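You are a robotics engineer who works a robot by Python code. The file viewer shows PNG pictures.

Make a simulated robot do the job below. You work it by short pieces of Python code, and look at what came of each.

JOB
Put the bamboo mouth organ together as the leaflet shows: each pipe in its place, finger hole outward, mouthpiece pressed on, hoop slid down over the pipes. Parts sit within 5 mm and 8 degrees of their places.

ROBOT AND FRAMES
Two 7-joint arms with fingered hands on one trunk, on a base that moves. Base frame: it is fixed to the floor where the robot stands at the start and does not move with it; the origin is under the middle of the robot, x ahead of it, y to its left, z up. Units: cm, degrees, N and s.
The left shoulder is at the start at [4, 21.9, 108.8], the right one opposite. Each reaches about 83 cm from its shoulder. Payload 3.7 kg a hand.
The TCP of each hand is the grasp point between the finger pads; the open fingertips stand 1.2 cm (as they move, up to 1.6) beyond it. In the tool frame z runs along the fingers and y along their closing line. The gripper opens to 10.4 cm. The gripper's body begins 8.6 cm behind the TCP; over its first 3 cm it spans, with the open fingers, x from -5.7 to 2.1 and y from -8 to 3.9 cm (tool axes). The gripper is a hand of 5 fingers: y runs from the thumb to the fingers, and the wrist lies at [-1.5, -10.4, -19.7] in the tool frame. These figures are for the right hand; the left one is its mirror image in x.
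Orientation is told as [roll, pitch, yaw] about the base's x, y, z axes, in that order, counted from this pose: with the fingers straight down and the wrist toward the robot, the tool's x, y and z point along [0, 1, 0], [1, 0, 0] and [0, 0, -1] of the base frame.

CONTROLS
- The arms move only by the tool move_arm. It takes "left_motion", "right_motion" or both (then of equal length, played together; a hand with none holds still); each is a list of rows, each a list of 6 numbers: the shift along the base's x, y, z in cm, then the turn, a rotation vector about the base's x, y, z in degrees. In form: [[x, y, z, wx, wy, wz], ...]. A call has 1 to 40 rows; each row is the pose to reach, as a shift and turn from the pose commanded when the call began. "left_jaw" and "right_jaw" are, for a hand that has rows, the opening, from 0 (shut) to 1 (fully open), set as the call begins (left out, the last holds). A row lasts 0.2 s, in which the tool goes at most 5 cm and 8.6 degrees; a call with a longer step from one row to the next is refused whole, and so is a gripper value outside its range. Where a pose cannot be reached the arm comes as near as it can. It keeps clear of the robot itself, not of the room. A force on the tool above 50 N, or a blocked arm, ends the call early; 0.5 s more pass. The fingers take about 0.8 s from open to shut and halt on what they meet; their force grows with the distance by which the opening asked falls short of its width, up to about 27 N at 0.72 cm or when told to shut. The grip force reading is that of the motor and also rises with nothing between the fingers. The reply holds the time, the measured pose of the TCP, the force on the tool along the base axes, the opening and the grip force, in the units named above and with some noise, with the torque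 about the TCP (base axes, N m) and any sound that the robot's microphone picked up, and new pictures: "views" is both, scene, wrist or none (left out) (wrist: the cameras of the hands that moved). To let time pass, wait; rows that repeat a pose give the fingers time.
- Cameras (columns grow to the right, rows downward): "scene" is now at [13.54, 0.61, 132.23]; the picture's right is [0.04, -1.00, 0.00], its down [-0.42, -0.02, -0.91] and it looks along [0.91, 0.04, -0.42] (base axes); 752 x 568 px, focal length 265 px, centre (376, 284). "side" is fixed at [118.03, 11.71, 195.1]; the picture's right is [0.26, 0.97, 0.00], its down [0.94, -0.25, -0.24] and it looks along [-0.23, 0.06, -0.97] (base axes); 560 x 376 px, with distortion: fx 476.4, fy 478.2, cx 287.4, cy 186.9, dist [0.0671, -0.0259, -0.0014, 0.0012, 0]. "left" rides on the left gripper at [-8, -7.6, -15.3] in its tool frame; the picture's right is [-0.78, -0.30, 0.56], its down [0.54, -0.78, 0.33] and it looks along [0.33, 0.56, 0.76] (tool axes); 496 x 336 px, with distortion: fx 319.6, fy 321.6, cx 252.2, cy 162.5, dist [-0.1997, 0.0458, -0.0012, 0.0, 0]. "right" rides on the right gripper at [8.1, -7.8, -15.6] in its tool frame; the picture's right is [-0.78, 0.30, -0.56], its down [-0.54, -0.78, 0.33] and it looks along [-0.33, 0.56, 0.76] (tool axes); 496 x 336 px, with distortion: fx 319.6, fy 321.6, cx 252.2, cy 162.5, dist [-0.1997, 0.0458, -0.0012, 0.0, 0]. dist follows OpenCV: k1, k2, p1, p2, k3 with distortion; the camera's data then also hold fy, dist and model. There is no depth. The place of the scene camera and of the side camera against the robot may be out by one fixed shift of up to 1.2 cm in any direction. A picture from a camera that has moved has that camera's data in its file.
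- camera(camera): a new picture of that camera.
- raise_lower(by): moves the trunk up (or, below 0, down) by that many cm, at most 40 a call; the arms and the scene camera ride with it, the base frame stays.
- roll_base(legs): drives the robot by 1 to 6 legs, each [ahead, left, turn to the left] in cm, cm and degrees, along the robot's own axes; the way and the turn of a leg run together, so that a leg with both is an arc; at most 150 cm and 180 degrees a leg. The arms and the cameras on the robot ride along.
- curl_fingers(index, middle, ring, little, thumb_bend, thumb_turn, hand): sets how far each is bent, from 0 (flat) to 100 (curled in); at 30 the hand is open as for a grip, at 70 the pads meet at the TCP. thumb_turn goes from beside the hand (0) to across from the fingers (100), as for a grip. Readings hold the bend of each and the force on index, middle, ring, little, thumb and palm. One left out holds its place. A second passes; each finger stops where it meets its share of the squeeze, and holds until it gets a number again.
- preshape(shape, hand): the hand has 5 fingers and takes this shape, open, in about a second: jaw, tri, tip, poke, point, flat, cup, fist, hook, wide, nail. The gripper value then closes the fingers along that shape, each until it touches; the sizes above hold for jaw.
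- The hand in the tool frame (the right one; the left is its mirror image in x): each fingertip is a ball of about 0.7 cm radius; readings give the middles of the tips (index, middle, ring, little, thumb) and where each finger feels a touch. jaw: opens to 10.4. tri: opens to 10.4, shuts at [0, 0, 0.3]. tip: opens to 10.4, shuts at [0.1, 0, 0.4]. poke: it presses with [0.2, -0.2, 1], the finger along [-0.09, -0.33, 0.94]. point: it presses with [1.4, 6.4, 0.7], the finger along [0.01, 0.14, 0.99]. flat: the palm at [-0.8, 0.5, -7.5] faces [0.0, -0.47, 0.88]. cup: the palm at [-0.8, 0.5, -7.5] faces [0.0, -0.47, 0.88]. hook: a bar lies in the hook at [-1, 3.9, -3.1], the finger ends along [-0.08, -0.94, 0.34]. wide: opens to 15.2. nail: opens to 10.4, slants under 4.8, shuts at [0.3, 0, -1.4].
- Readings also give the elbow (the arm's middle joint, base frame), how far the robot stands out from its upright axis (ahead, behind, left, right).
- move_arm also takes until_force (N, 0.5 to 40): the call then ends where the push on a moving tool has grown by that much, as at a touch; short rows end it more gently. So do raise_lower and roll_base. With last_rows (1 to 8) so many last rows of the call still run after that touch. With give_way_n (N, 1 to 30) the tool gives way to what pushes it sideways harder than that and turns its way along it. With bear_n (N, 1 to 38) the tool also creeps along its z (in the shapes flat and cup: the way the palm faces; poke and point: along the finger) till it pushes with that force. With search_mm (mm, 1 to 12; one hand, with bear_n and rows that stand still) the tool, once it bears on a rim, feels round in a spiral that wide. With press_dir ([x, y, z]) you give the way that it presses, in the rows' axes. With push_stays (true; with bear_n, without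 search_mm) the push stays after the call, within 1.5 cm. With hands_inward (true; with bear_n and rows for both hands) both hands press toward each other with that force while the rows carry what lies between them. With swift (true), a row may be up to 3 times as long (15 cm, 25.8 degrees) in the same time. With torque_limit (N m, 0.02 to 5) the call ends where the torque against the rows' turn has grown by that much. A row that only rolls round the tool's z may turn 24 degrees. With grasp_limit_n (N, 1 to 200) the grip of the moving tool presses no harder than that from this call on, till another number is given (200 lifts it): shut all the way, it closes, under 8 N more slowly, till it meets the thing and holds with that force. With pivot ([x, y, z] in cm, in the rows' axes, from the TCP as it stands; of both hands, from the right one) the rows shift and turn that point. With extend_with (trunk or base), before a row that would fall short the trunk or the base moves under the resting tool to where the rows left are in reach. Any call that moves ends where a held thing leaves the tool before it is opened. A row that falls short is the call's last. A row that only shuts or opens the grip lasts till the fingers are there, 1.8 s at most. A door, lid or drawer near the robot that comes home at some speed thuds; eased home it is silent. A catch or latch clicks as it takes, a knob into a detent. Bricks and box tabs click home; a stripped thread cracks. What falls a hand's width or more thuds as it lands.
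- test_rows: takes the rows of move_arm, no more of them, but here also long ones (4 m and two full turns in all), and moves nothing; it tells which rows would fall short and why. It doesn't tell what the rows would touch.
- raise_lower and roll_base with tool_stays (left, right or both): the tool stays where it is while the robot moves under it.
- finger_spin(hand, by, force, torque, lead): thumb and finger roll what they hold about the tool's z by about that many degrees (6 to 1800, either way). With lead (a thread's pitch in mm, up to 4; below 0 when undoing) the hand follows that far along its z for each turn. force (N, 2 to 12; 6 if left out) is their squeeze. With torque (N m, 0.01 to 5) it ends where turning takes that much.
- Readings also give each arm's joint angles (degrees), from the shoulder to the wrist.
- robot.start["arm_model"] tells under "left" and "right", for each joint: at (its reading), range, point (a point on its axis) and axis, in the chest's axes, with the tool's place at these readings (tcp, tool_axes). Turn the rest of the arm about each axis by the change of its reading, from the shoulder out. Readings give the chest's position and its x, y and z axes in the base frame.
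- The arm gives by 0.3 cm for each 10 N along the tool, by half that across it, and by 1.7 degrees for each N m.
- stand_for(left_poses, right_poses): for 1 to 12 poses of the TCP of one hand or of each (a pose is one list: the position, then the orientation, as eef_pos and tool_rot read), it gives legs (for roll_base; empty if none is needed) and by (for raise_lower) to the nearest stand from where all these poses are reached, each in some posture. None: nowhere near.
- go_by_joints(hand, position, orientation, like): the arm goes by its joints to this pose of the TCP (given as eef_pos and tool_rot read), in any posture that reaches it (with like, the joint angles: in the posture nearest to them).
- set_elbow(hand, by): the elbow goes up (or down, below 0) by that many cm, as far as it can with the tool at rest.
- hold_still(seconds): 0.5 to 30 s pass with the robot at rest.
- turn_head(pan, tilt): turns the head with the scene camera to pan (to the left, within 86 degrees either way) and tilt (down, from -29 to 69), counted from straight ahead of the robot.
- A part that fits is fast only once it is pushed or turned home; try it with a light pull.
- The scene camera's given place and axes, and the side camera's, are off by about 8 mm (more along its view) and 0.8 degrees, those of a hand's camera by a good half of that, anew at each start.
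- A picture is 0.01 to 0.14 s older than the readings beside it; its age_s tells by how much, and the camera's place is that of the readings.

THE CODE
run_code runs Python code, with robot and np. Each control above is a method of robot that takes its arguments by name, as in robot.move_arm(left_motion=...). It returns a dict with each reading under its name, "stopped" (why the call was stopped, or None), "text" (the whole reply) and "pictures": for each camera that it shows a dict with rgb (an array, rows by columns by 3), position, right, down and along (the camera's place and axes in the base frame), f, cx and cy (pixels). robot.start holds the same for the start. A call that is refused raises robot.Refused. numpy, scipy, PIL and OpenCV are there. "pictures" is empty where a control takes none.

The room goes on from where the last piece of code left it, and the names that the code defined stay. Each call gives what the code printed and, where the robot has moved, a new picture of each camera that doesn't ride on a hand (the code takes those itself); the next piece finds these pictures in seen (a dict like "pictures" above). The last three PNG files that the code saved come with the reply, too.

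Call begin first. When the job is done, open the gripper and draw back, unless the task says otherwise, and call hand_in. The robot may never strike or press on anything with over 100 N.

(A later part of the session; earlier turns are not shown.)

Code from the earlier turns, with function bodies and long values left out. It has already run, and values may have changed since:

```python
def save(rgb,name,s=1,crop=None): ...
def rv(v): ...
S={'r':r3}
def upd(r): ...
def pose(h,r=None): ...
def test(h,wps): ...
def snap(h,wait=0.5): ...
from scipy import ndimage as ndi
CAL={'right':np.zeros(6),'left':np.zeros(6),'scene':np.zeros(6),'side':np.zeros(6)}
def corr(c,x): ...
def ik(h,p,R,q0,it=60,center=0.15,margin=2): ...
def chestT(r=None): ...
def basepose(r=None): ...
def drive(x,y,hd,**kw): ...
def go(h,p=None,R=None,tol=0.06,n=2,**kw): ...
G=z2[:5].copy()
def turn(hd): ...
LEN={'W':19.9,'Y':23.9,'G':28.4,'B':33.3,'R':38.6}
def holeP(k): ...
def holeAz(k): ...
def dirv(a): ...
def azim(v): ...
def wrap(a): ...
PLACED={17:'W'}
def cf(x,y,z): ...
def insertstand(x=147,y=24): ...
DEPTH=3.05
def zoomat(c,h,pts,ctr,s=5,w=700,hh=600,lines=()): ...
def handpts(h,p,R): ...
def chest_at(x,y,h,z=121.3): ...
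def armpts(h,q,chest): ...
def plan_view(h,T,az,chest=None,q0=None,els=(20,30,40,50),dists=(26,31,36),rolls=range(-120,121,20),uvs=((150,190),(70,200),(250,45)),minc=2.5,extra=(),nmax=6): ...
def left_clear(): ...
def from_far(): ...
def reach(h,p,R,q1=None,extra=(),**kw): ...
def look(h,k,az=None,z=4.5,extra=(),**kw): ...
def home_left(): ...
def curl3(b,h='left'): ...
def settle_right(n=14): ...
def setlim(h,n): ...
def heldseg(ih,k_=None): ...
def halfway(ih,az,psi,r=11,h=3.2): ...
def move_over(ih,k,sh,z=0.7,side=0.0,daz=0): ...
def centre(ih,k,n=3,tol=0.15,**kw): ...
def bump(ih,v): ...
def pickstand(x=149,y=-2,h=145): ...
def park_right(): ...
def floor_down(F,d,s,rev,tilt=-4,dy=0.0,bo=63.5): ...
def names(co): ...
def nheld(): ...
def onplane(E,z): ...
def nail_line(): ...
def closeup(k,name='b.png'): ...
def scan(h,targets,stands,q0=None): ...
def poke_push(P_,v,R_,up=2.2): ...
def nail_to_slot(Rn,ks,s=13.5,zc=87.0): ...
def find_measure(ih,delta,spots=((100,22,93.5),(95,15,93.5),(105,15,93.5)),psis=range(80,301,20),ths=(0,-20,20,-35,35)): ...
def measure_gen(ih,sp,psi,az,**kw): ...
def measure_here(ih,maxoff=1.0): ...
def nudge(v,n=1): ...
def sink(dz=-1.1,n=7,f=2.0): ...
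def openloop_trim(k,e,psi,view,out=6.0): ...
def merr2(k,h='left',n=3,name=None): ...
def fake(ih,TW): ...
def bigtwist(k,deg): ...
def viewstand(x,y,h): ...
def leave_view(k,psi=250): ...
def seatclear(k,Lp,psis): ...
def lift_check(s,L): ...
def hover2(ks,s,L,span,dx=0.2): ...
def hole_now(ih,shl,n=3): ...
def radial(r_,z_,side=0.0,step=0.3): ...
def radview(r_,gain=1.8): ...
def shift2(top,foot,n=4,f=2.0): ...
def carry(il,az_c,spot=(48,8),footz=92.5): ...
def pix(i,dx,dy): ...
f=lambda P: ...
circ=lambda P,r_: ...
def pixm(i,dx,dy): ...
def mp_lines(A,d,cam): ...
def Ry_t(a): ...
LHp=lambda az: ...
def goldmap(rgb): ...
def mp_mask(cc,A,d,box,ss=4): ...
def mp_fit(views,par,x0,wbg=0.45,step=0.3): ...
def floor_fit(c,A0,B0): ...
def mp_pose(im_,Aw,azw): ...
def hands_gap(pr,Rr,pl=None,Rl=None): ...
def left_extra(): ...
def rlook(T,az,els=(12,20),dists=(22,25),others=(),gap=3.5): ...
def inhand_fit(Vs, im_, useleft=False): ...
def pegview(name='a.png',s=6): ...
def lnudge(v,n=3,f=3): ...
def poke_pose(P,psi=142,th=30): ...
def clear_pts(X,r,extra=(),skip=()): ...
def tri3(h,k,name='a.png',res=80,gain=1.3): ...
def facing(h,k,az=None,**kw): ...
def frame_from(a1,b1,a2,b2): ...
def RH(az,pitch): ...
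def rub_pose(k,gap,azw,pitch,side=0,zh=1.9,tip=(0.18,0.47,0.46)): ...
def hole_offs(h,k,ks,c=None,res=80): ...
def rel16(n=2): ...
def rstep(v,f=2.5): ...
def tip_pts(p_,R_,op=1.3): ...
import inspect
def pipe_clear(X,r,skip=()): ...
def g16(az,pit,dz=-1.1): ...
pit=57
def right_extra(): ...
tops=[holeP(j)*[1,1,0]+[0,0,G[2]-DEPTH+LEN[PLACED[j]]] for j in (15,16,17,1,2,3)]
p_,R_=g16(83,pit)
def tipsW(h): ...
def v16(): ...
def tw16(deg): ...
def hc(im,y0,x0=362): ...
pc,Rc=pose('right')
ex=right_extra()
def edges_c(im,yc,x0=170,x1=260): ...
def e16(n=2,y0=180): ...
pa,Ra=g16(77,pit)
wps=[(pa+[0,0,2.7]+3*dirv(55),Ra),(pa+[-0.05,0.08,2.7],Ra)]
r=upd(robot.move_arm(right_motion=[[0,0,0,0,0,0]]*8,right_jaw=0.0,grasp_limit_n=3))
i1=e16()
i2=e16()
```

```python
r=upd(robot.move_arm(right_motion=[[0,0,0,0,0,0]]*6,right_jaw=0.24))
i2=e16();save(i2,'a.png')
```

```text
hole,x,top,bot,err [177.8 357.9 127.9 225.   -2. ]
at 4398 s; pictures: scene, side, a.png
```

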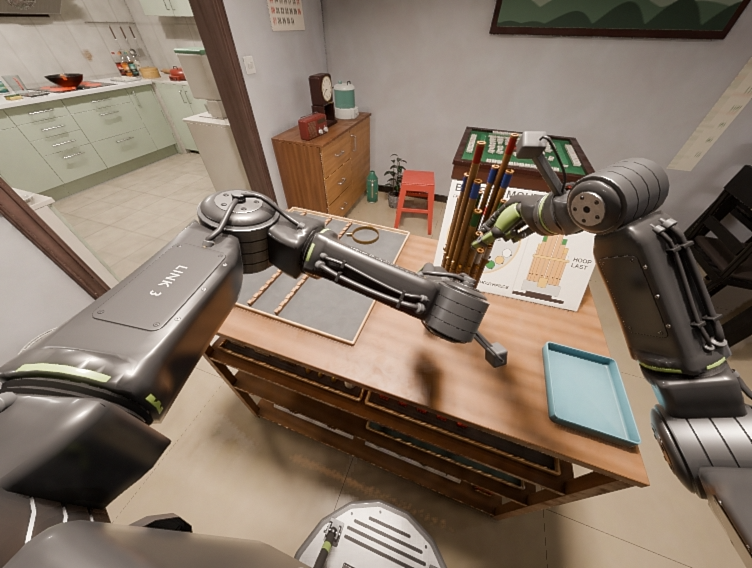

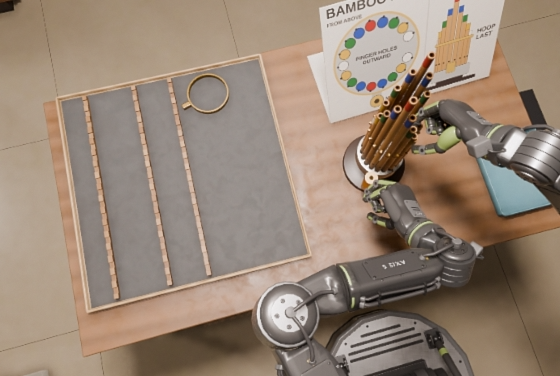

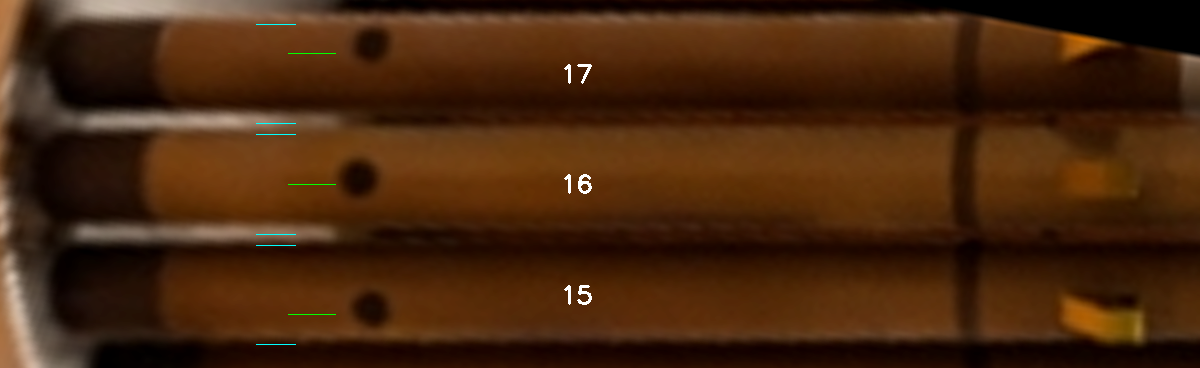

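```python
pc,Rc=pose('right')
wps=[(pc+[0,0.05,2.7],Rc),(pc+[0,0,2.7]+11*dirv(55),Rc)]
assert test('right',wps)['text'].startswith('every')
r=go('right',*wps[1],via=wps[:1],step=0.8,until_force=2.5,tol=0.5);print(r['stopped'])
ex=right_extra();ims=[e16()]
for k in (15,14,13):
    try:
        look('left',k,None,z=7,extra=ex,els=(10,20,30),dists=(24,27),rolls=(20,40,60),uvs=((250,45),))
        ims.append(tri3('left',k,None,gain=1.5))
    except RuntimeError as e: print(k,e)
save(np.vstack(ims[:2]),'a.png')
if len(ims)>2: save(np.vstack(ims[2:]),'b.png')
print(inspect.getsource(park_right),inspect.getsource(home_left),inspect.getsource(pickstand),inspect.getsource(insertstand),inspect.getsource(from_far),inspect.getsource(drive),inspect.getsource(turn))
```

```text
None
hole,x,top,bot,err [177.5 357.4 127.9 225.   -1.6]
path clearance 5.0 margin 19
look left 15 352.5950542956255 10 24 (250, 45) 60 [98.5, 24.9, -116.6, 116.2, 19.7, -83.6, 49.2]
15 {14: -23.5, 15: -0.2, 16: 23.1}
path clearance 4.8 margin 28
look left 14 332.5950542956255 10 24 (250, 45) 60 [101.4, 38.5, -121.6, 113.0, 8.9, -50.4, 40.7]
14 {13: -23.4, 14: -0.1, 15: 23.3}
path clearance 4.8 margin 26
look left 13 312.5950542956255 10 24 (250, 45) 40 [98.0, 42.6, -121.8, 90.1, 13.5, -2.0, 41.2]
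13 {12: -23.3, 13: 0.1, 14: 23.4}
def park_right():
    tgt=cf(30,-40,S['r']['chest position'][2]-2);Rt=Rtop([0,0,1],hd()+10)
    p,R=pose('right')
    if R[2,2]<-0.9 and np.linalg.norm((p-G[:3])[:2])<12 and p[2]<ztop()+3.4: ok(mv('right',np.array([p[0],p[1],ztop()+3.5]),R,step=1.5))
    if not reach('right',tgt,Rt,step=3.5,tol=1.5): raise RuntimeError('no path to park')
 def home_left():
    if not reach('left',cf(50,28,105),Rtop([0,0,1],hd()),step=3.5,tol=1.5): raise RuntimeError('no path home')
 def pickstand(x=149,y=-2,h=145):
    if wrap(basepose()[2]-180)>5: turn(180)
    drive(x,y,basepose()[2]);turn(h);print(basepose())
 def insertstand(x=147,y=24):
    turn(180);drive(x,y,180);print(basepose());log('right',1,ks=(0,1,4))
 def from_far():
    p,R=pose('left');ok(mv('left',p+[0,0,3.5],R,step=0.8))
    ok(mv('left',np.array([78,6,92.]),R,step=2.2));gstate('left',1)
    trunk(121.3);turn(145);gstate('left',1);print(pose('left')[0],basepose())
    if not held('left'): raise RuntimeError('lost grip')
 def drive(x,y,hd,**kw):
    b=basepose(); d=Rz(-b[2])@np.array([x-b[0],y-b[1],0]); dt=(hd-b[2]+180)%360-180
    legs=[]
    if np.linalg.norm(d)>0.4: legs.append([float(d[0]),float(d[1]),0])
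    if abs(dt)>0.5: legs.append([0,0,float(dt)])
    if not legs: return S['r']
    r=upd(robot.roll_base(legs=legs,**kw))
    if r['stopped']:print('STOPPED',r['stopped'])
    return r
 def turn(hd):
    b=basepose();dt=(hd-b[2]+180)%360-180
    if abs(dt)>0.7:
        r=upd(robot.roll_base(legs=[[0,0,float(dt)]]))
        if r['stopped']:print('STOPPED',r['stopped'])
at 4413 s; pictures: scene, side, a.png, b.png
```

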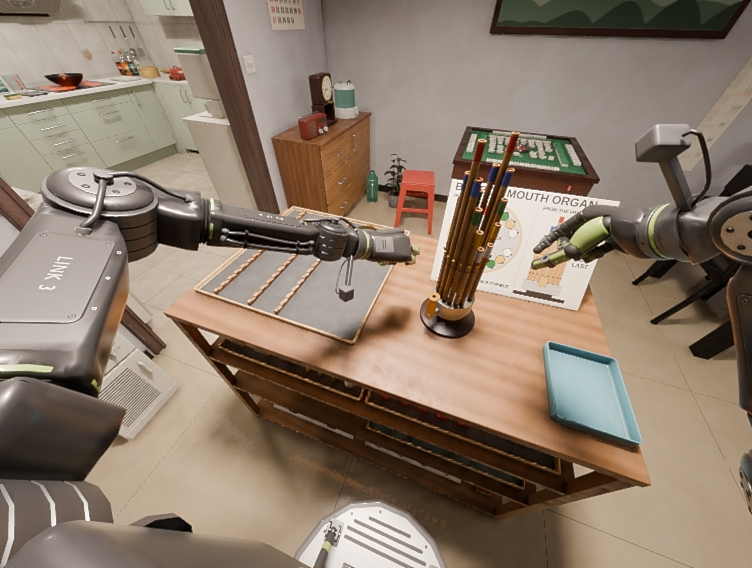

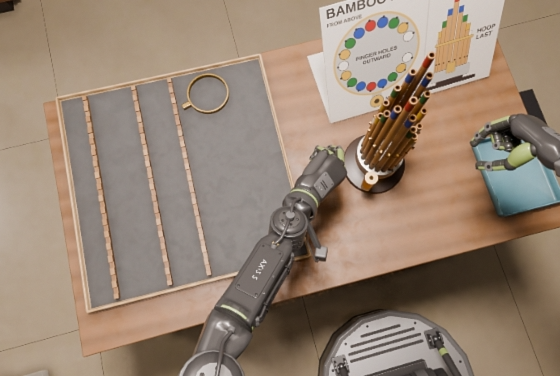

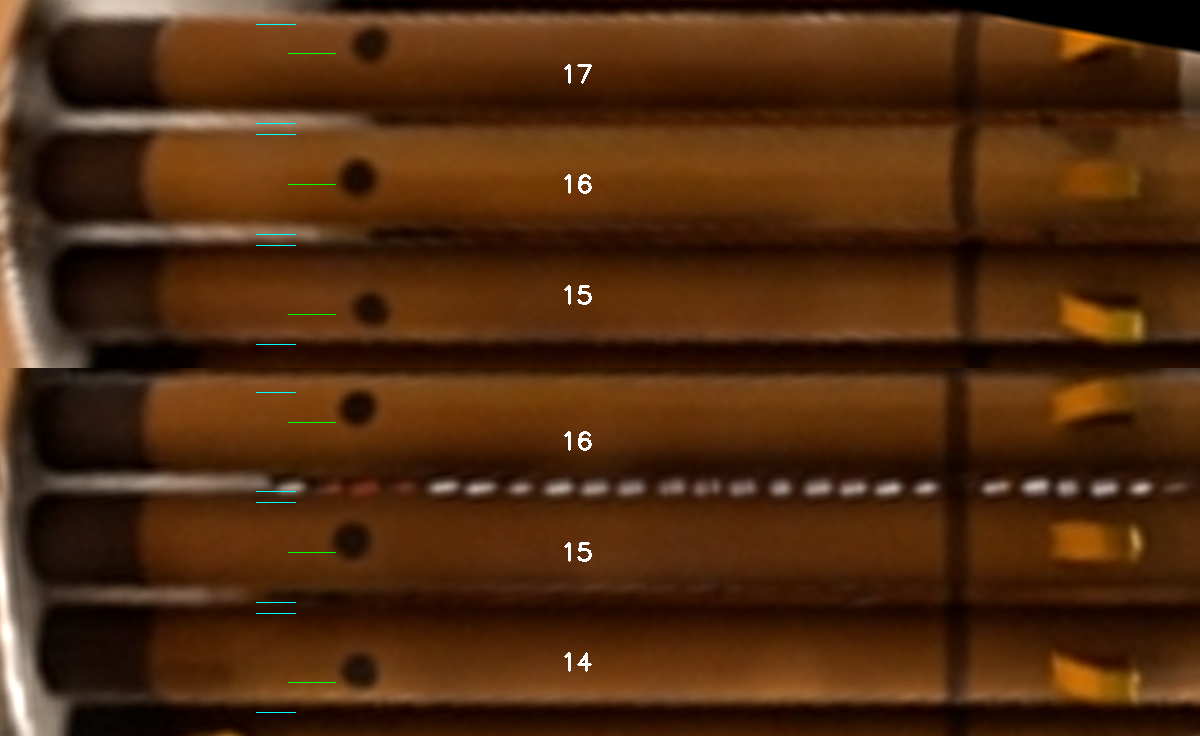

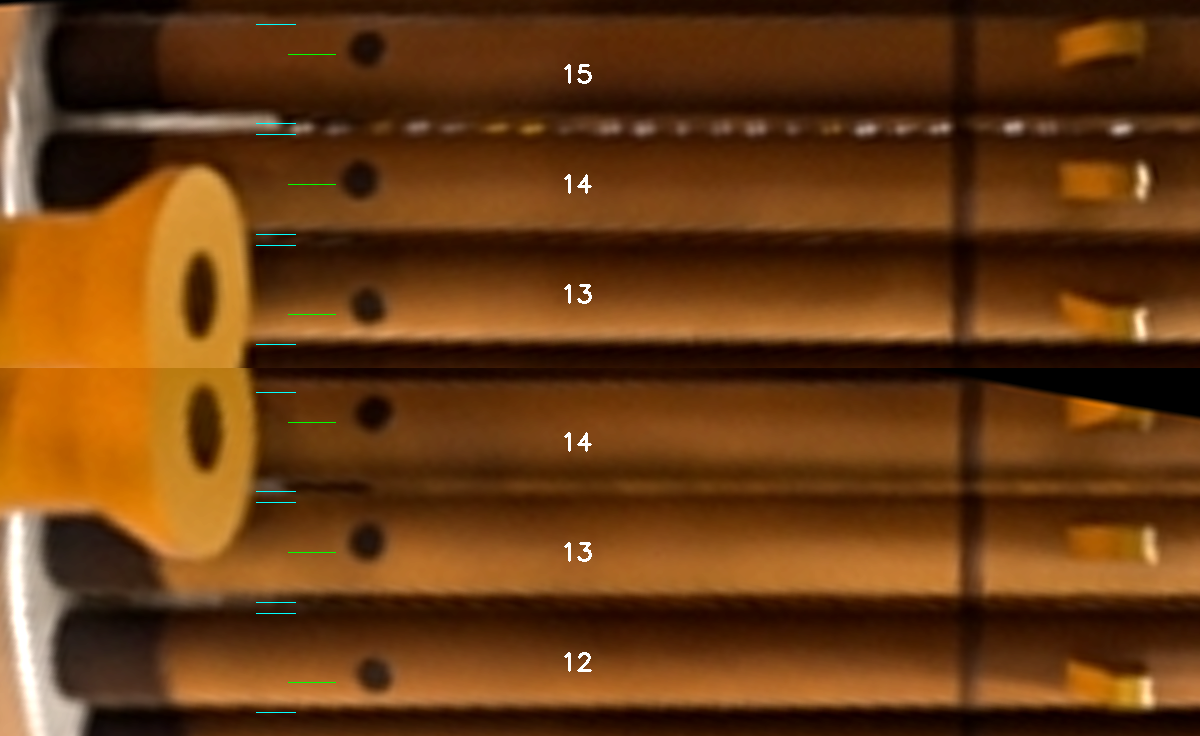

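```python
home_left()
park_right()
upd(robot.preshape(shape='tri',hand='right'))
upd(robot.move_arm(right_motion=[[0,0,0,0,0,0]],right_jaw=0.2,grasp_limit_n=5))
print(pose('right')[0],pose('left')[0],S['r']['right_elbow'],S['r']['left_elbow'],S['r']['right_joint angles'],S['r']['left_joint angles'])
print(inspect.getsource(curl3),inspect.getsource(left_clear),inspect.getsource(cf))
```

```text
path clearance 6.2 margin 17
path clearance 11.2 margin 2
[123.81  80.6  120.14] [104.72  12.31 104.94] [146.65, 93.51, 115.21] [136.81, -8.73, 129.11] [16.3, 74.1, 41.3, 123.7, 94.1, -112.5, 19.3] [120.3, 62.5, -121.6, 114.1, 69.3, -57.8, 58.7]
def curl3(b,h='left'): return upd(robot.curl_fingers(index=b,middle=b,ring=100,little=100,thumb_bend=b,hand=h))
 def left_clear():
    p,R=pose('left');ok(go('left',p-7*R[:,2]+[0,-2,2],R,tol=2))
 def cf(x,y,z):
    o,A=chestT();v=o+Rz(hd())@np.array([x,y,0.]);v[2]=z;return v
at 4423 s; pictures: scene, side
```

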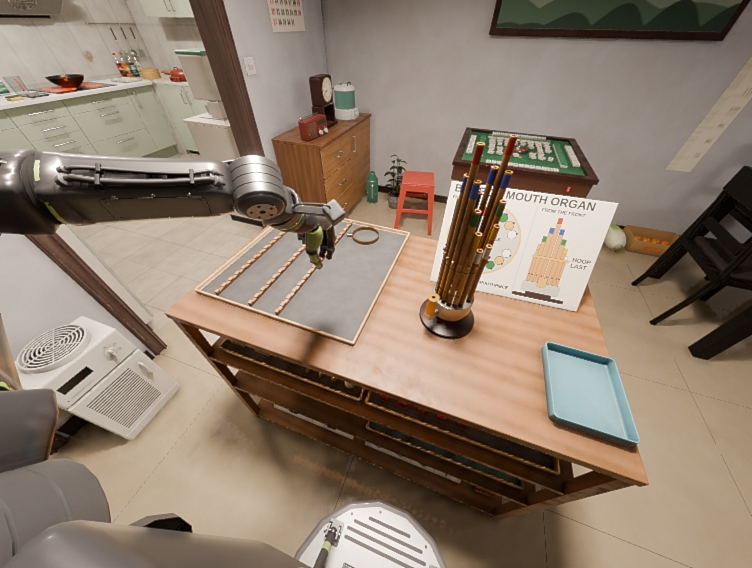

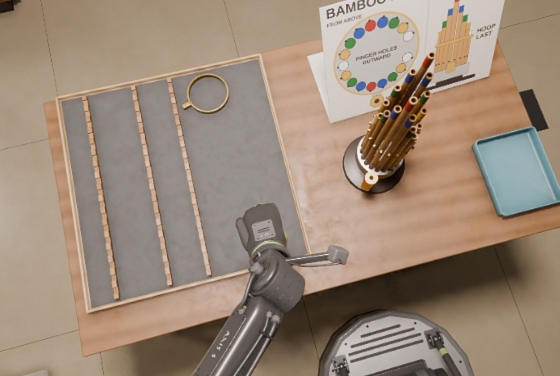

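```python
drive(149,22,181);turn(160);print(basepose())
for k in (12,11,10,9,8,7):
    xs=plan_view('left',holeP(k)+[0,0,7],holeAz(k),els=(10,20,30,40),dists=(22,25,28),uvs=((250,45),(150,190),(70,200)),nmax=2)
    print(k,holeAz(k),[(x['el'],x['dist'],x['roll'],x['uv'],round(x['mg']),round(x['c'],1)) for x in xs])
```

```text
[148.74  21.59 160.3 ]
12 292.5950542956255 [(10, 22, 40, (250, 45), 29, np.float64(3.6)), (10, 22, 60, (250, 45), 34, np.float64(3.4))]
11 272.5950542956255 [(10, 22, 60, (250, 45), 31, np.float64(3.4)), (10, 22, 40, (250, 45), 27, np.float64(3.6))]
10 252.59505429562552 [(30, 22, -120, (70, 200), 50, np.float64(3.2)), (40, 22, -120, (70, 200), 58, np.float64(4.2))]
9 232.59505429562552 [(40, 22, 120, (70, 200), 8, np.float64(2.6)), (10, 25, 120, (250, 45), 9, np.float64(2.7))]
8 212.59505429562552 []
7 192.59505429562552 []
at 4427 s; pictures: scene, side
```

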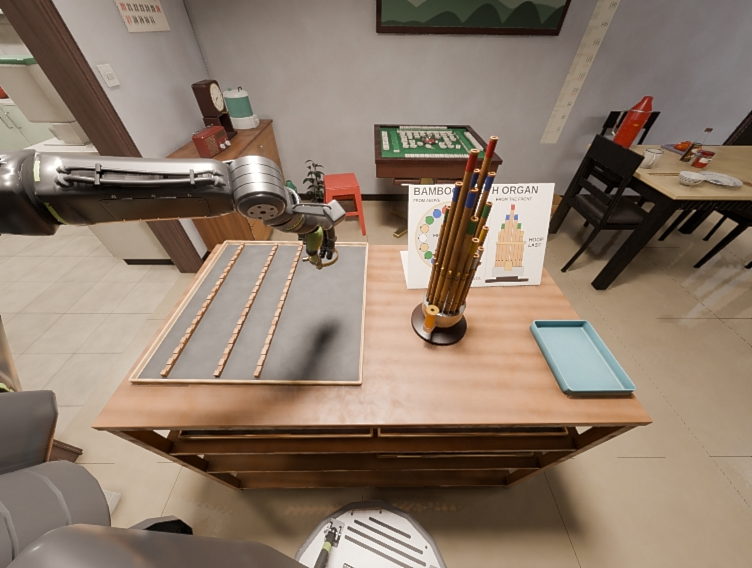

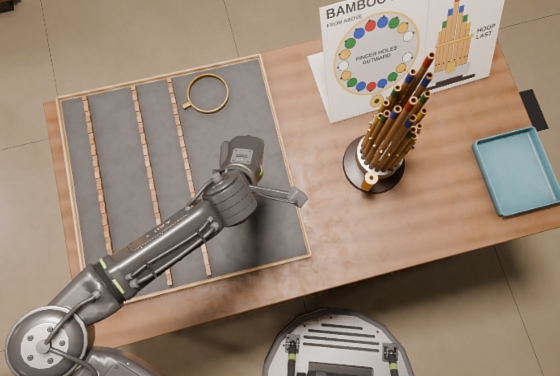

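```python
ims=[]
for k in (12,11):
    look('left',k,None,z=7,els=(10,20),dists=(23,),rolls=(40,60),uvs=((250,45),))
    ims.append(tri3('left',k,None,gain=1.2))
save(np.vstack(ims),'a.png')
for az in (260,252,245,238,232,225,218):
    xs=plan_view('left',holeP(9)+[0,0,7],az,els=(10,20,30,40),dists=(22,25,28),rolls=range(-120,161,20),uvs=((250,45),(150,190),(70,200),(380,60)),nmax=3)
    print(az,[(x['el'],x['dist'],x['roll'],x['uv'],round(x['mg']),round(x['c'],1)) for x in xs])
```

```text
path clearance 4.2 margin 26
look left 12 292.5950542956255 10 23 (250, 45) 40 [96.6, 47.3, -120.1, 95.1, 20.3, -3.5, 31.2]
12 {11: -23.2, 12: 0.3, 13: 23.7}
path clearance 4.3 margin 26
look left 11 272.5950542956255 10 23 (250, 45) 60 [97.5, 39.7, -121.1, 76.4, 8.9, 22.2, 19.7]
11 {10: -23.7, 11: -0.2, 12: 23.3}
260 [(10, 22, 80, (380, 60), 32, np.float64(3.9)), (10, 22, 100, (380, 60), 33, np.float64(3.1)), (10, 22, 80, (250, 45), 48, np.float64(2.8))]
252 [(10, 22, 100, (380, 60), 43, np.float64(2.9)), (10, 22, 80, (380, 60), 41, np.float64(3.8)), (20, 22, 80, (380, 60), 36, np.float64(3.4))]
245 [(10, 22, 100, (380, 60), 49, np.float64(2.8)), (10, 22, 80, (380, 60), 31, np.float64(3.7)), (20, 22, 80, (380, 60), 37, np.float64(3.3))]
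238 [(10, 22, 100, (380, 60), 38, np.float64(2.6)), (20, 22, 140, (70, 200), 21, np.float64(5.6)), (20, 22, 160, (70, 200), 29, np.float64(4.9))]
232 [(30, 22, 160, (70, 200), 24, np.float64(5.7)), (20, 22, 160, (70, 200), 20, np.float64(5.2)), (10, 22, 140, (150, 190), 19, np.float64(2.6))]
225 [(30, 22, 160, (150, 190), 27, np.float64(3.2)), (20, 22, 160, (150, 190), 20, np.float64(2.7)), (30, 22, 160, (70, 200), 15, np.float64(5.9))]
218 [(40, 22, 160, (150, 190), 24, np.float64(3.2)), (30, 22, 160, (150, 190), 14, np.float64(3.5)), (40, 25, 160, (150, 190), 19, np.float64(4.8))]
at 4433 s; pictures: scene, side, a.png
```

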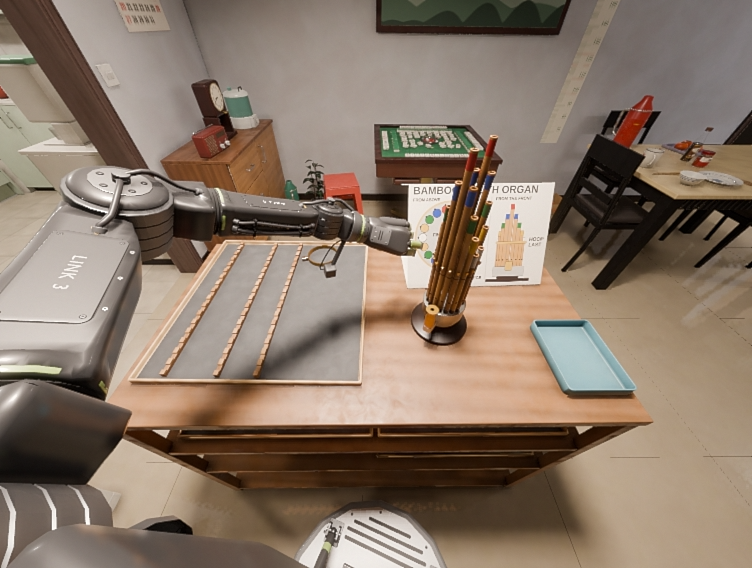

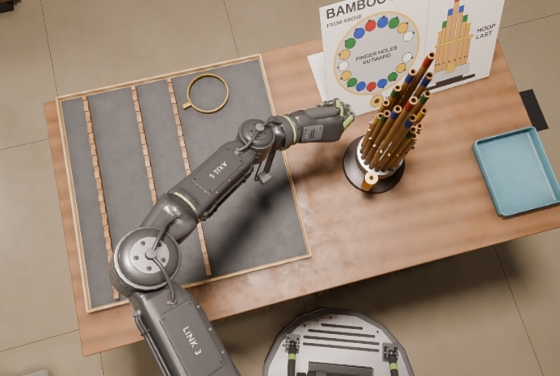

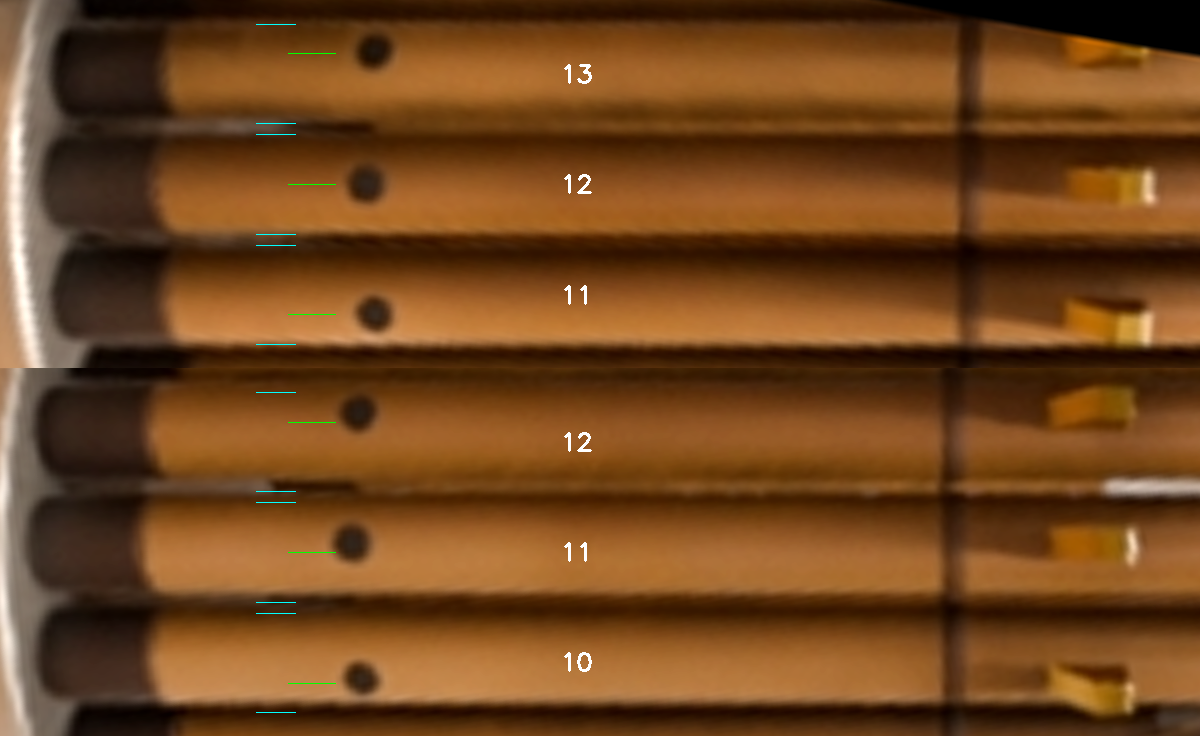

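```python
ims=[]
look('left',10,None,z=7,els=(10,20),dists=(22,),rolls=(80,),uvs=((380,60),(330,60)))
ims.append(tri3('left',10,None,gain=1.1));save(S['c']['rgb'],'b.png',1.5)
try:
    look('left',9,238,z=7,els=(10,20),dists=(22,),rolls=(80,90,100),uvs=((380,60),(400,50)))
    ims.append(tri3('left',9,None,gain=1.1));ims.append(tri3('left',8,None,gain=1.1));save(S['c']['rgb'],'c.png',1.5)
except RuntimeError as e: print(e)
save(np.vstack(ims),'a.png')
```

```text
path clearance 3.4 margin 25
look left 10 252.59505429562552 10 22 (380, 60) 80 [95.7, 25.1, -125.0, 56.4, -6.3, 30.9, 4.6]
10 {9: -23.2, 10: 0.4, 11: 24.0}
path clearance 3.2 margin 27
look left 9 238 10 22 (400, 50) 100 [85.7, 21.7, -106.4, 42.1, -7.8, 41.3, -26.0]
9 {8: -28.5, 9: -5.0, 10: 18.7}
8 {7: -51.3, 8: -28.5, 9: -5.0}
at 4438 s; pictures: scene, side, b.png, c.png, a.png
```

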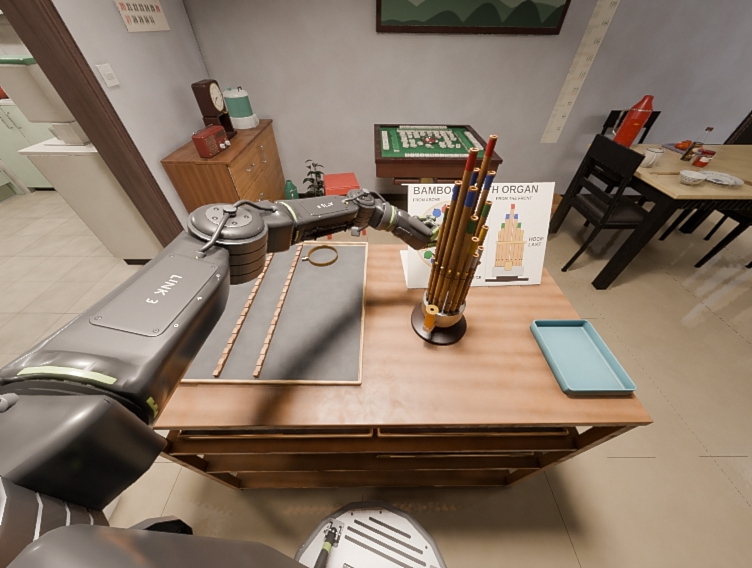

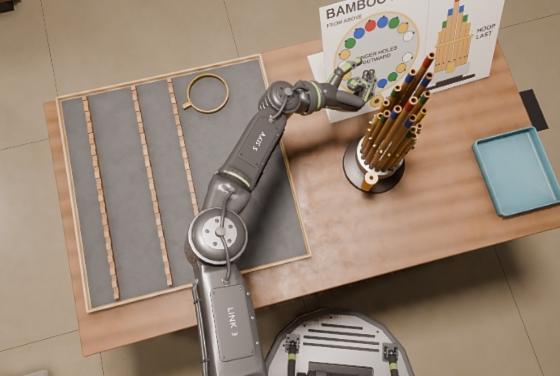

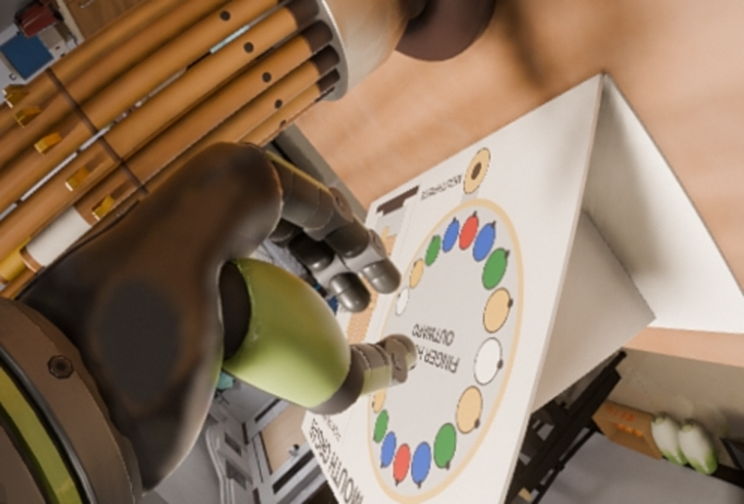

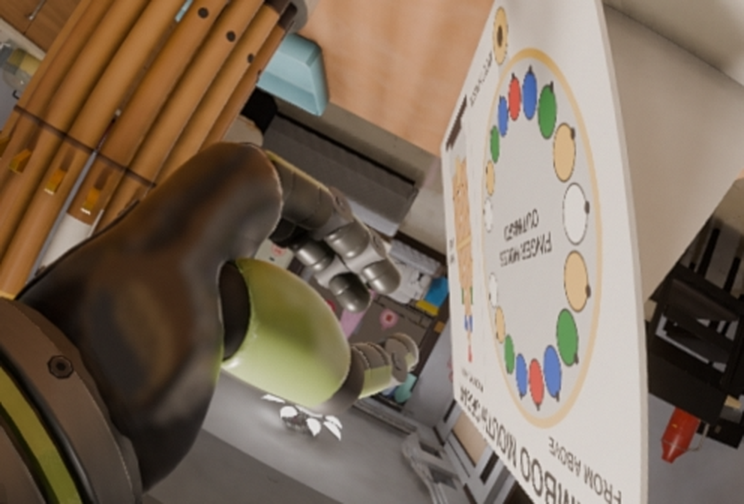

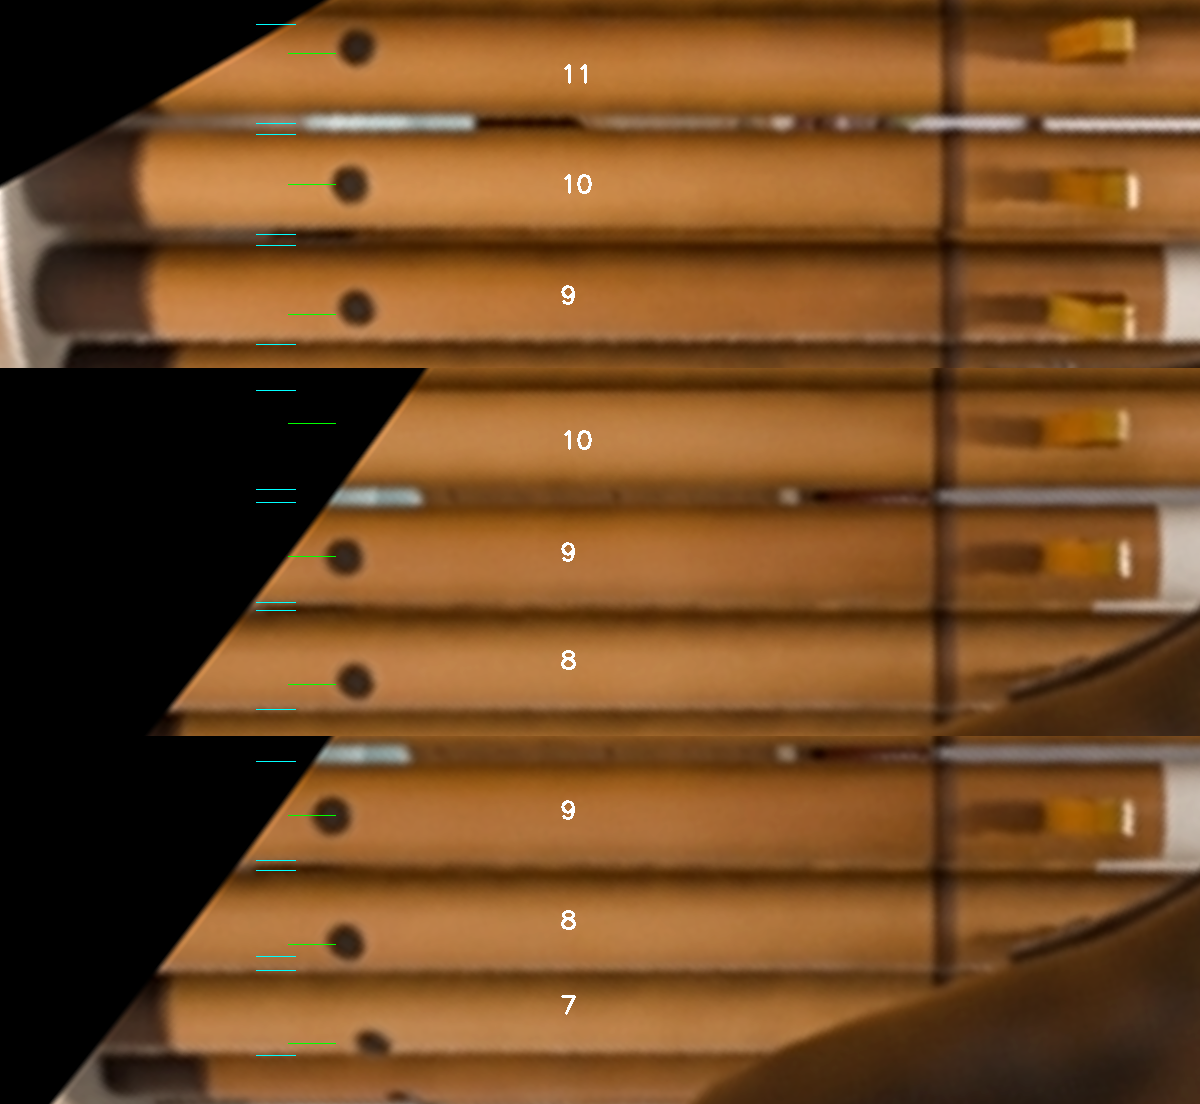

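```python
look('left',11,None,z=7,els=(10,20),dists=(23,),rolls=(60,),uvs=((250,45),))
home_left()
def tip_pts_h(h,p_,R_,op=1.3):
    X,r=tip_pts(np.zeros(3),np.eye(3),op)
    if h=='left': X=X*[-1,1,1]
    return p_+X@R_.T,r
def topP(j): return holeP(j)*[1,1,0]+[0,0,G[2]-DEPTH+LEN[PLACED[j]]]
def gpose(h,j,yaz,lean,tilt=0,dz=-1.0):
    # tool y at azimuth yaz (tilted up by tilt), z down then turned about y by lean
    y=dirv(yaz);z=np.array([0,0,-1.]);x=np.cross(y,z);R_=np.stack([x,y,z],1)@rv([tilt,0,0])@rv([0,lean,0])
    sg=1 if h=='right' else -1
    return topP(j)+[0,0,dz]-R_@[0.1*sg,-0.1,0.35],R_
res=[]
for h in ('left','right'):
  for yaz in range(0,360,6):
    for lean in range(-80,81,10):
      for tilt in (-20,-10,0,10,20):
        c_=[]
        for dy in (-4,4):
            p1,R1=gpose(h,10,yaz+dy,lean,tilt)
            c_+=[pipe_clear(*tip_pts_h(h,p1,R1,op),skip=(10,)) for op in (1.15,0.55)]
            if min(c_)[0]<0.15: break
        if min(c_)[0]>=0.15: res.append((min(c_)[0],h,yaz,lean,tilt,min(c_)[1],round(azim(-R1[:,2])),round(np.degrees(np.arcsin(-R1[2,2])))))
res.sort(reverse=True);print(len(res))
for x in res[:45]: print(x)
```

```text
path clearance 2.9 margin 29
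look left 11 272.5950542956255 10 23 (250, 45) 60 [96.6, 40.3, -119.5, 76.7, 6.8, 21.5, 21.1]
path clearance 4.9 margin 14
3
(np.float64(0.24), 'right', 270, 10, 20, 11, 247, 68)
(np.float64(0.19), 'left', 90, 0, -20, 11, 274, 70)
(np.float64(0.18), 'left', 96, 0, -20, 11, 280, 70)
at 4446 s; pictures: scene, side
```

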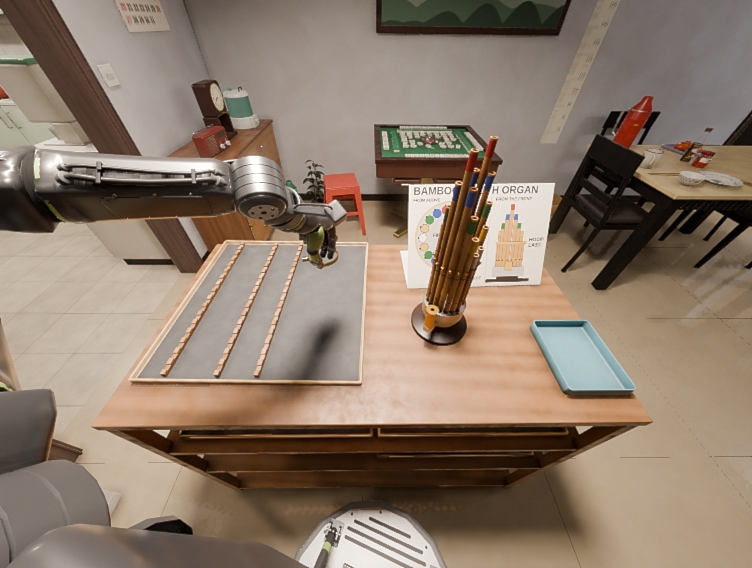

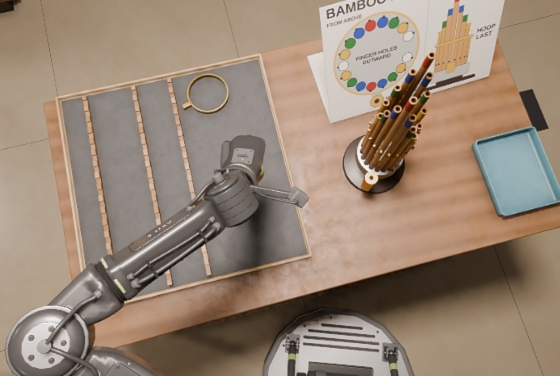

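```python
PA=np.array([holeP(j)[:2] for j in range(1,18)]);PZ=np.array([topP(j)[2] for j in range(1,18)])
def pclear(X,r,skip):
    dr=np.linalg.norm(X[:,None,:2]-PA[None],axis=2)-0.62;dz=X[:,None,2]-PZ[None]
    d=np.where(dz>0,np.hypot(np.clip(dr,0,None),dz),dr)-r[:,None]
    d[:2,skip-1]=9;i,j=np.unravel_index(d.argmin(),d.shape);return round(float(d.min()),2),int(j+1),int(i)
res=[]
for h in ('left','right'):
  for yaz in range(0,360,5):
    for lean in range(-80,81,10):
      for tilt in range(-50,51,10):
        c_=[];dz=-0.7-1.3*abs(np.sin(np.radians(tilt)))
        for dy in (-3.5,3.5):
            p1,R1=gpose(h,10,yaz+dy,lean,tilt,dz)
            o_=1.3/np.cos(np.radians(tilt))-0.7
            c_+=[pclear(*tip_pts_h(h,p1,R1,op),10) for op in (o_+0.5,o_)]
            if min(c_)[0]<0.1: break
        if min(c_)[0]>=0.1: res.append((min(c_),h,yaz,lean,tilt,round(azim(-R1[:,2])),round(np.degrees(np.arcsin(-R1[2,2])))))
res.sort(reverse=True);print(len(res))
for x in res[:40]: print(x)
```

```text
232
((0.5, 11, 0), 'right', 75, -20, -50, 233, 37)
((0.49, 11, 0), 'right', 75, -30, -50, 221, 34)
((0.45, 11, 1), 'right', 260, 30, 50, 226, 34)
((0.45, 11, 1), 'right', 80, -30, -50, 226, 34)
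((0.44, 11, 4), 'right', 75, -10, -50, 246, 39)
((0.44, 11, 1), 'right', 260, 20, 50, 238, 37)
((0.44, 11, 1), 'right', 260, 20, 40, 234, 46)
((0.44, 11, 1), 'left', 85, -30, -40, 227, 42)
((0.44, 11, 1), 'left', 85, -40, -50, 221, 29)
((0.43, 11, 1), 'right', 80, -20, -50, 238, 37)
((0.43, 11, 1), 'left', 85, -40, -40, 216, 36)
((0.42, 11, 1), 'left', 270, 20, 50, 248, 37)
((0.42, 11, 1), 'left', 270, 20, 40, 244, 46)
((0.42, 11, 1), 'left', 85, -50, -50, 211, 24)
((0.42, 11, 0), 'right', 265, 10, 30, 249, 59)
((0.42, 11, 0), 'left', 270, 30, 40, 232, 42)
((0.41, 11, 2), 'left', 85, -30, -50, 231, 34)
((0.41, 11, 1), 'left', 85, -60, -50, 202, 19)
((0.41, 11, 0), 'right', 265, 30, 50, 231, 34)
((0.41, 11, 0), 'right', 265, 20, 40, 239, 46)
((0.41, 11, 0), 'left', 270, 30, 50, 236, 34)
((0.41, 11, 0), 'left', 80, -30, -40, 222, 42)
((0.4, 11, 8), 'right', 260, 10, 30, 244, 59)
((0.4, 11, 0), 'right', 265, 20, 50, 243, 37)
((0.4, 11, 0), 'right', 70, -10, -50, 241, 39)
((0.4, 11, 0), 'right', 70, -20, -50, 228, 37)
((0.39, 11, 0), 'left', 270, 40, 50, 226, 29)
((0.39, 11, 0), 'left', 80, -40, -50, 216, 29)
((0.39, 11, 0), 'left', 80, -50, -50, 206, 24)
((0.39, 7, 3), 'right', 70, -30, -50, 216, 34)
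((0.37, 11, 1), 'right', 255, 30, 50, 221, 34)
((0.36, 11, 2), 'left', 80, -30, -50, 226, 34)
((0.36, 11, 1), 'right', 255, 20, 50, 233, 37)
((0.36, 11, 1), 'right', 85, -30, -50, 231, 34)
((0.36, 11, 1), 'left', 265, 40, 50, 221, 29)
((0.36, 11, 1), 'left', 90, -20, -30, 237, 54)
((0.36, 11, 1), 'left', 90, -30, -40, 232, 42)
((0.36, 11, 1), 'left', 90, -30, -50, 236, 34)
((0.35, 11, 1), 'right', 255, 20, 40, 229, 46)
((0.35, 11, 1), 'left', 265, 30, 50, 231, 34)
at 4446 s; pictures: none, as the robot has not moved
```

```python
cands=[x for x in res if x[1]=='left' and 60<x[2]<120 and abs(x[4])<=40 and x[0][0]>=0.2]
ch=chestT();q0=np.array(S['r']['left_joint angles'],float)
def armclear(h,q,ch):
    X,r,p,R=armpts(h,q,ch);X2,r2=handpts(h,p,R);return min(clear_pts(np.vstack([X,X2[13:]]),np.r_[r,r2[13:]]).values())
for x in cands:
    dz=-0.7-1.3*abs(np.sin(np.radians(x[4])));p1,R1=gpose('left',10,x[2],x[3],x[4],dz);o=[]
    for ch_ in (ch,chest_at(149.5,5,145,121.3)):
        q,e,mg=ik('left',ch_[1].T@(p1-ch_[0]),ch_[1].T@R1,q0,it=60);o.append((round(e,2),round(mg),round(armclear('left',q,ch_),1)))
    print(x,o)
```

```text
((0.44, 11, 1), 'left', 85, -30, -40, 227, 42) [(np.float64(1.92), 3, np.float64(6.2)), (np.float64(3.18), 2, np.float64(6.2))]
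((0.43, 11, 1), 'left', 85, -40, -40, 216, 36) [(np.float64(5.04), 2, np.float64(5.5)), (np.float64(6.32), 2, np.float64(6.1))]
((0.41, 11, 0), 'left', 80, -30, -40, 222, 42) [(np.float64(3.68), 2, np.float64(5.7)), (np.float64(5.0), 2, np.float64(5.9))]
((0.36, 11, 1), 'left', 90, -20, -30, 237, 54) [(np.float64(0.0), 33, np.float64(5.8)), (np.float64(0.0), 30, np.float64(5.8))]
((0.36, 11, 1), 'left', 90, -30, -40, 232, 42) [(np.float64(0.08), 6, np.float64(6.8)), (np.float64(1.41), 4, np.float64(6.4))]
((0.35, 11, 1), 'left', 90, -40, -40, 221, 36) [(np.float64(3.27), 2, np.float64(5.9)), (np.float64(4.47), 2, np.float64(6.2))]
((0.34, 11, 2), 'left', 90, -20, -40, 244, 46) [(np.float64(0.0), 34, np.float64(6.6)), (np.float64(0.0), 36, np.float64(6.6))]
((0.34, 11, 1), 'left', 90, -50, -40, 212, 29) [(np.float64(6.21), 2, np.float64(5.3)), (np.float64(7.46), 2, np.float64(6.1))]
((0.31, 7, 4), 'left', 85, -50, -40, 207, 29) [(np.float64(7.94), 2, np.float64(5.0)), (np.float64(9.29), 2, np.float64(6.0))]
((0.28, 11, 1), 'left', 95, -20, -40, 249, 46) [(np.float64(0.0), 41, np.float64(6.5)), (np.float64(0.0), 43, np.float64(6.5))]
((0.28, 7, 4), 'left', 90, -30, -30, 224, 49) [(np.float64(0.3), 9, np.float64(6.4)), (np.float64(2.6), 26, np.float64(5.7))]
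((0.27, 11, 2), 'left', 85, -20, -40, 239, 46) [(np.float64(0.0), 26, np.float64(6.7)), (np.float64(0.0), 16, np.float64(6.7))]
((0.27, 11, 1), 'left', 95, -20, -30, 242, 54) [(np.float64(0.0), 40, np.float64(5.7)), (np.float64(0.0), 42, np.float64(5.7))]
((0.27, 11, 1), 'left', 95, -30, -30, 229, 49) [(np.float64(0.0), 28, np.float64(6.4)), (np.float64(0.0), 13, np.float64(6.4))]
((0.27, 11, 1), 'left', 95, -30, -40, 237, 42) [(np.float64(0.0), 29, np.float64(6.8)), (np.float64(0.0), 23, np.float64(6.8))]
((0.26, 11, 1), 'left', 95, 0, -20, 278, 70) [(np.float64(0.0), 55, np.float64(3.6)), (np.float64(0.0), 52, np.float64(3.6))]
((0.26, 11, 1), 'left', 95, -40, -40, 226, 36) [(np.float64(1.5), 2, np.float64(6.4)), (np.float64(2.65), 2, np.float64(6.3))]
((0.25, 11, 1), 'left', 95, -50, -40, 217, 29) [(np.float64(4.45), 2, np.float64(5.7)), (np.float64(5.61), 2, np.float64(6.1))]
((0.25, 7, 4), 'left', 85, -20, -30, 232, 54) [(np.float64(0.0), 26, np.float64(5.9)), (np.float64(0.83), 2, np.float64(5.5))]
((0.21, 7, 3), 'left', 95, -40, -30, 219, 42) [(np.float64(1.58), 2, np.float64(6.3)), (np.float64(3.67), 25, np.float64(6.0))]
((0.21, 7, 2), 'left', 95, -60, -40, 209, 23) [(np.float64(7.2), 2, np.float64(5.0)), (np.float64(8.44), 2, np.float64(6.0))]
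((0.21, 7, 2), 'left', 90, -60, -40, 204, 23) [(np.float64(8.84), 2, np.float64(4.6)), (np.float64(10.56), 28, np.float64(6.3))]
((0.2, 11, 2), 'left', 80, -20, -40, 234, 46) [(np.float64(0.47), 12, np.float64(6.6)), (np.float64(1.81), 2, np.float64(6.2))]
at 4446 s; pictures: none, as the robot has not moved
```

```python
upd(robot.preshape(shape='tip',hand='left'))
upd(robot.move_arm(left_motion=[[0,0,0,0,0,0]]*4,left_jaw=0.28,grasp_limit_n=3))
print(S['r']['left_opening'],S['r']['left_fingertips'])
t10=topP(10)
def g10(yaz): return gpose('left',10,yaz,-20,-28,-1.4)
p1,R1=g10(87)
for yaz in (84,87,90,93,96):
    a,b=g10(yaz);print(yaz,pclear(*tip_pts_h('left',a,b,1.5),10),pclear(*tip_pts_h('left',a,b,0.8),10),[pclear(*tip_pts_h('left',a+[0,0,d],b,1.5),10) for d in (1,2,3)])
for azo in (225,235,245):
    print(azo,[pclear(*tip_pts_h('left',p1+[0,0,2.4]+d*dirv(azo),R1,1.5),1) for d in (0,1,2,3,5,8)])
pre=p1+[0,0,2.4]+8*dirv(235)
assert reach('left',pre,R1,tol=0.3)
print(test('left',[(p1+[0,0,2.4],R1),(p1,R1),g10(94)])['text'],S['r']['left_joint angles'])
tops=[topP(j) for j in (7,8,9,10,11)]
def v10(name='c.png'):
    c=snap('left');S['c']=c;tw=tipsW('left')[[0,4]]
    a=zoomat(c,'left',tops+list(tw),t10,s=5,w=1100,hh=900);save(a,name);print(tw-t10)
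v10()
```

```text
2.89 [[-0.03, 2.22, 0.41], [0.87, -0.43, -4.74], [2.48, -0.73, -5.62], [3.58, -0.79, -6.2], [-0.03, -2.16, 0.37]]
84 (0.19, 7, 4) (0.19, 7, 4) [(0.2, 7, 4), (0.62, 7, 4), (0.96, 11, 1)]
87 (0.34, 7, 4) (0.34, 7, 4) [(0.34, 7, 4), (0.73, 7, 4), (0.9, 11, 1)]
90 (0.48, 7, 4) (0.43, 11, 1) [(0.49, 7, 4), (0.84, 11, 1), (0.84, 11, 1)]
93 (0.63, 7, 4) (0.38, 11, 1) [(0.64, 7, 4), (0.78, 11, 1), (0.78, 11, 1)]
96 (0.72, 11, 1) (0.33, 11, 1) [(0.72, 11, 1), (0.72, 11, 1), (0.72, 11, 1)]
225 [(0.44, 10, 1), (0.89, 7, 2), (0.95, 7, 2), (1.36, 7, 2), (2.7, 8, 0), (5.22, 8, 0)]
235 [(0.44, 10, 1), (0.87, 11, 0), (1.03, 11, 0), (1.52, 10, 0), (2.68, 10, 0), (5.29, 10, 0)]
245 [(0.44, 10, 1), (0.7, 11, 0), (0.7, 11, 0), (1.12, 11, 2), (2.51, 10, 0), (5.11, 10, 0)]
joint path clearance 5.0 left hand would fall short: row 12 (row 12: the arm is stretched; short by 1.6 cm and 8.0 degrees; no clear posture reac
joint path clearance 5.0 left hand would fall short: row 12 (row 12: the arm is stretched; short by 2.7 cm and 9.0 degrees; no clear posture reac
joint path clearance 5.0 left hand would fall short: row 12 (row 12: the arm is stretched; short by 2.4 cm and 8.0 degrees; no clear posture reac
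joint path clearance 5.0 left hand would fall short: row 12 (row 12: the arm is stretched; short by 2.8 cm and 7.0 degrees; no clear posture reac
joint path clearance 5.0 left hand would fall short: row 12 (row 12: the arm is stretched; short by 2.9 cm and 8.0 degrees; no clear posture reac
Traceback (most recent call last):
  File "code486", line 12, in <module>
    assert reach('left',pre,R1,tol=0.3)
           ~~~~~^^^^^^^^^^^^^^^^^^^^^^^
AssertionError
at 4449 s; pictures: scene, side
```

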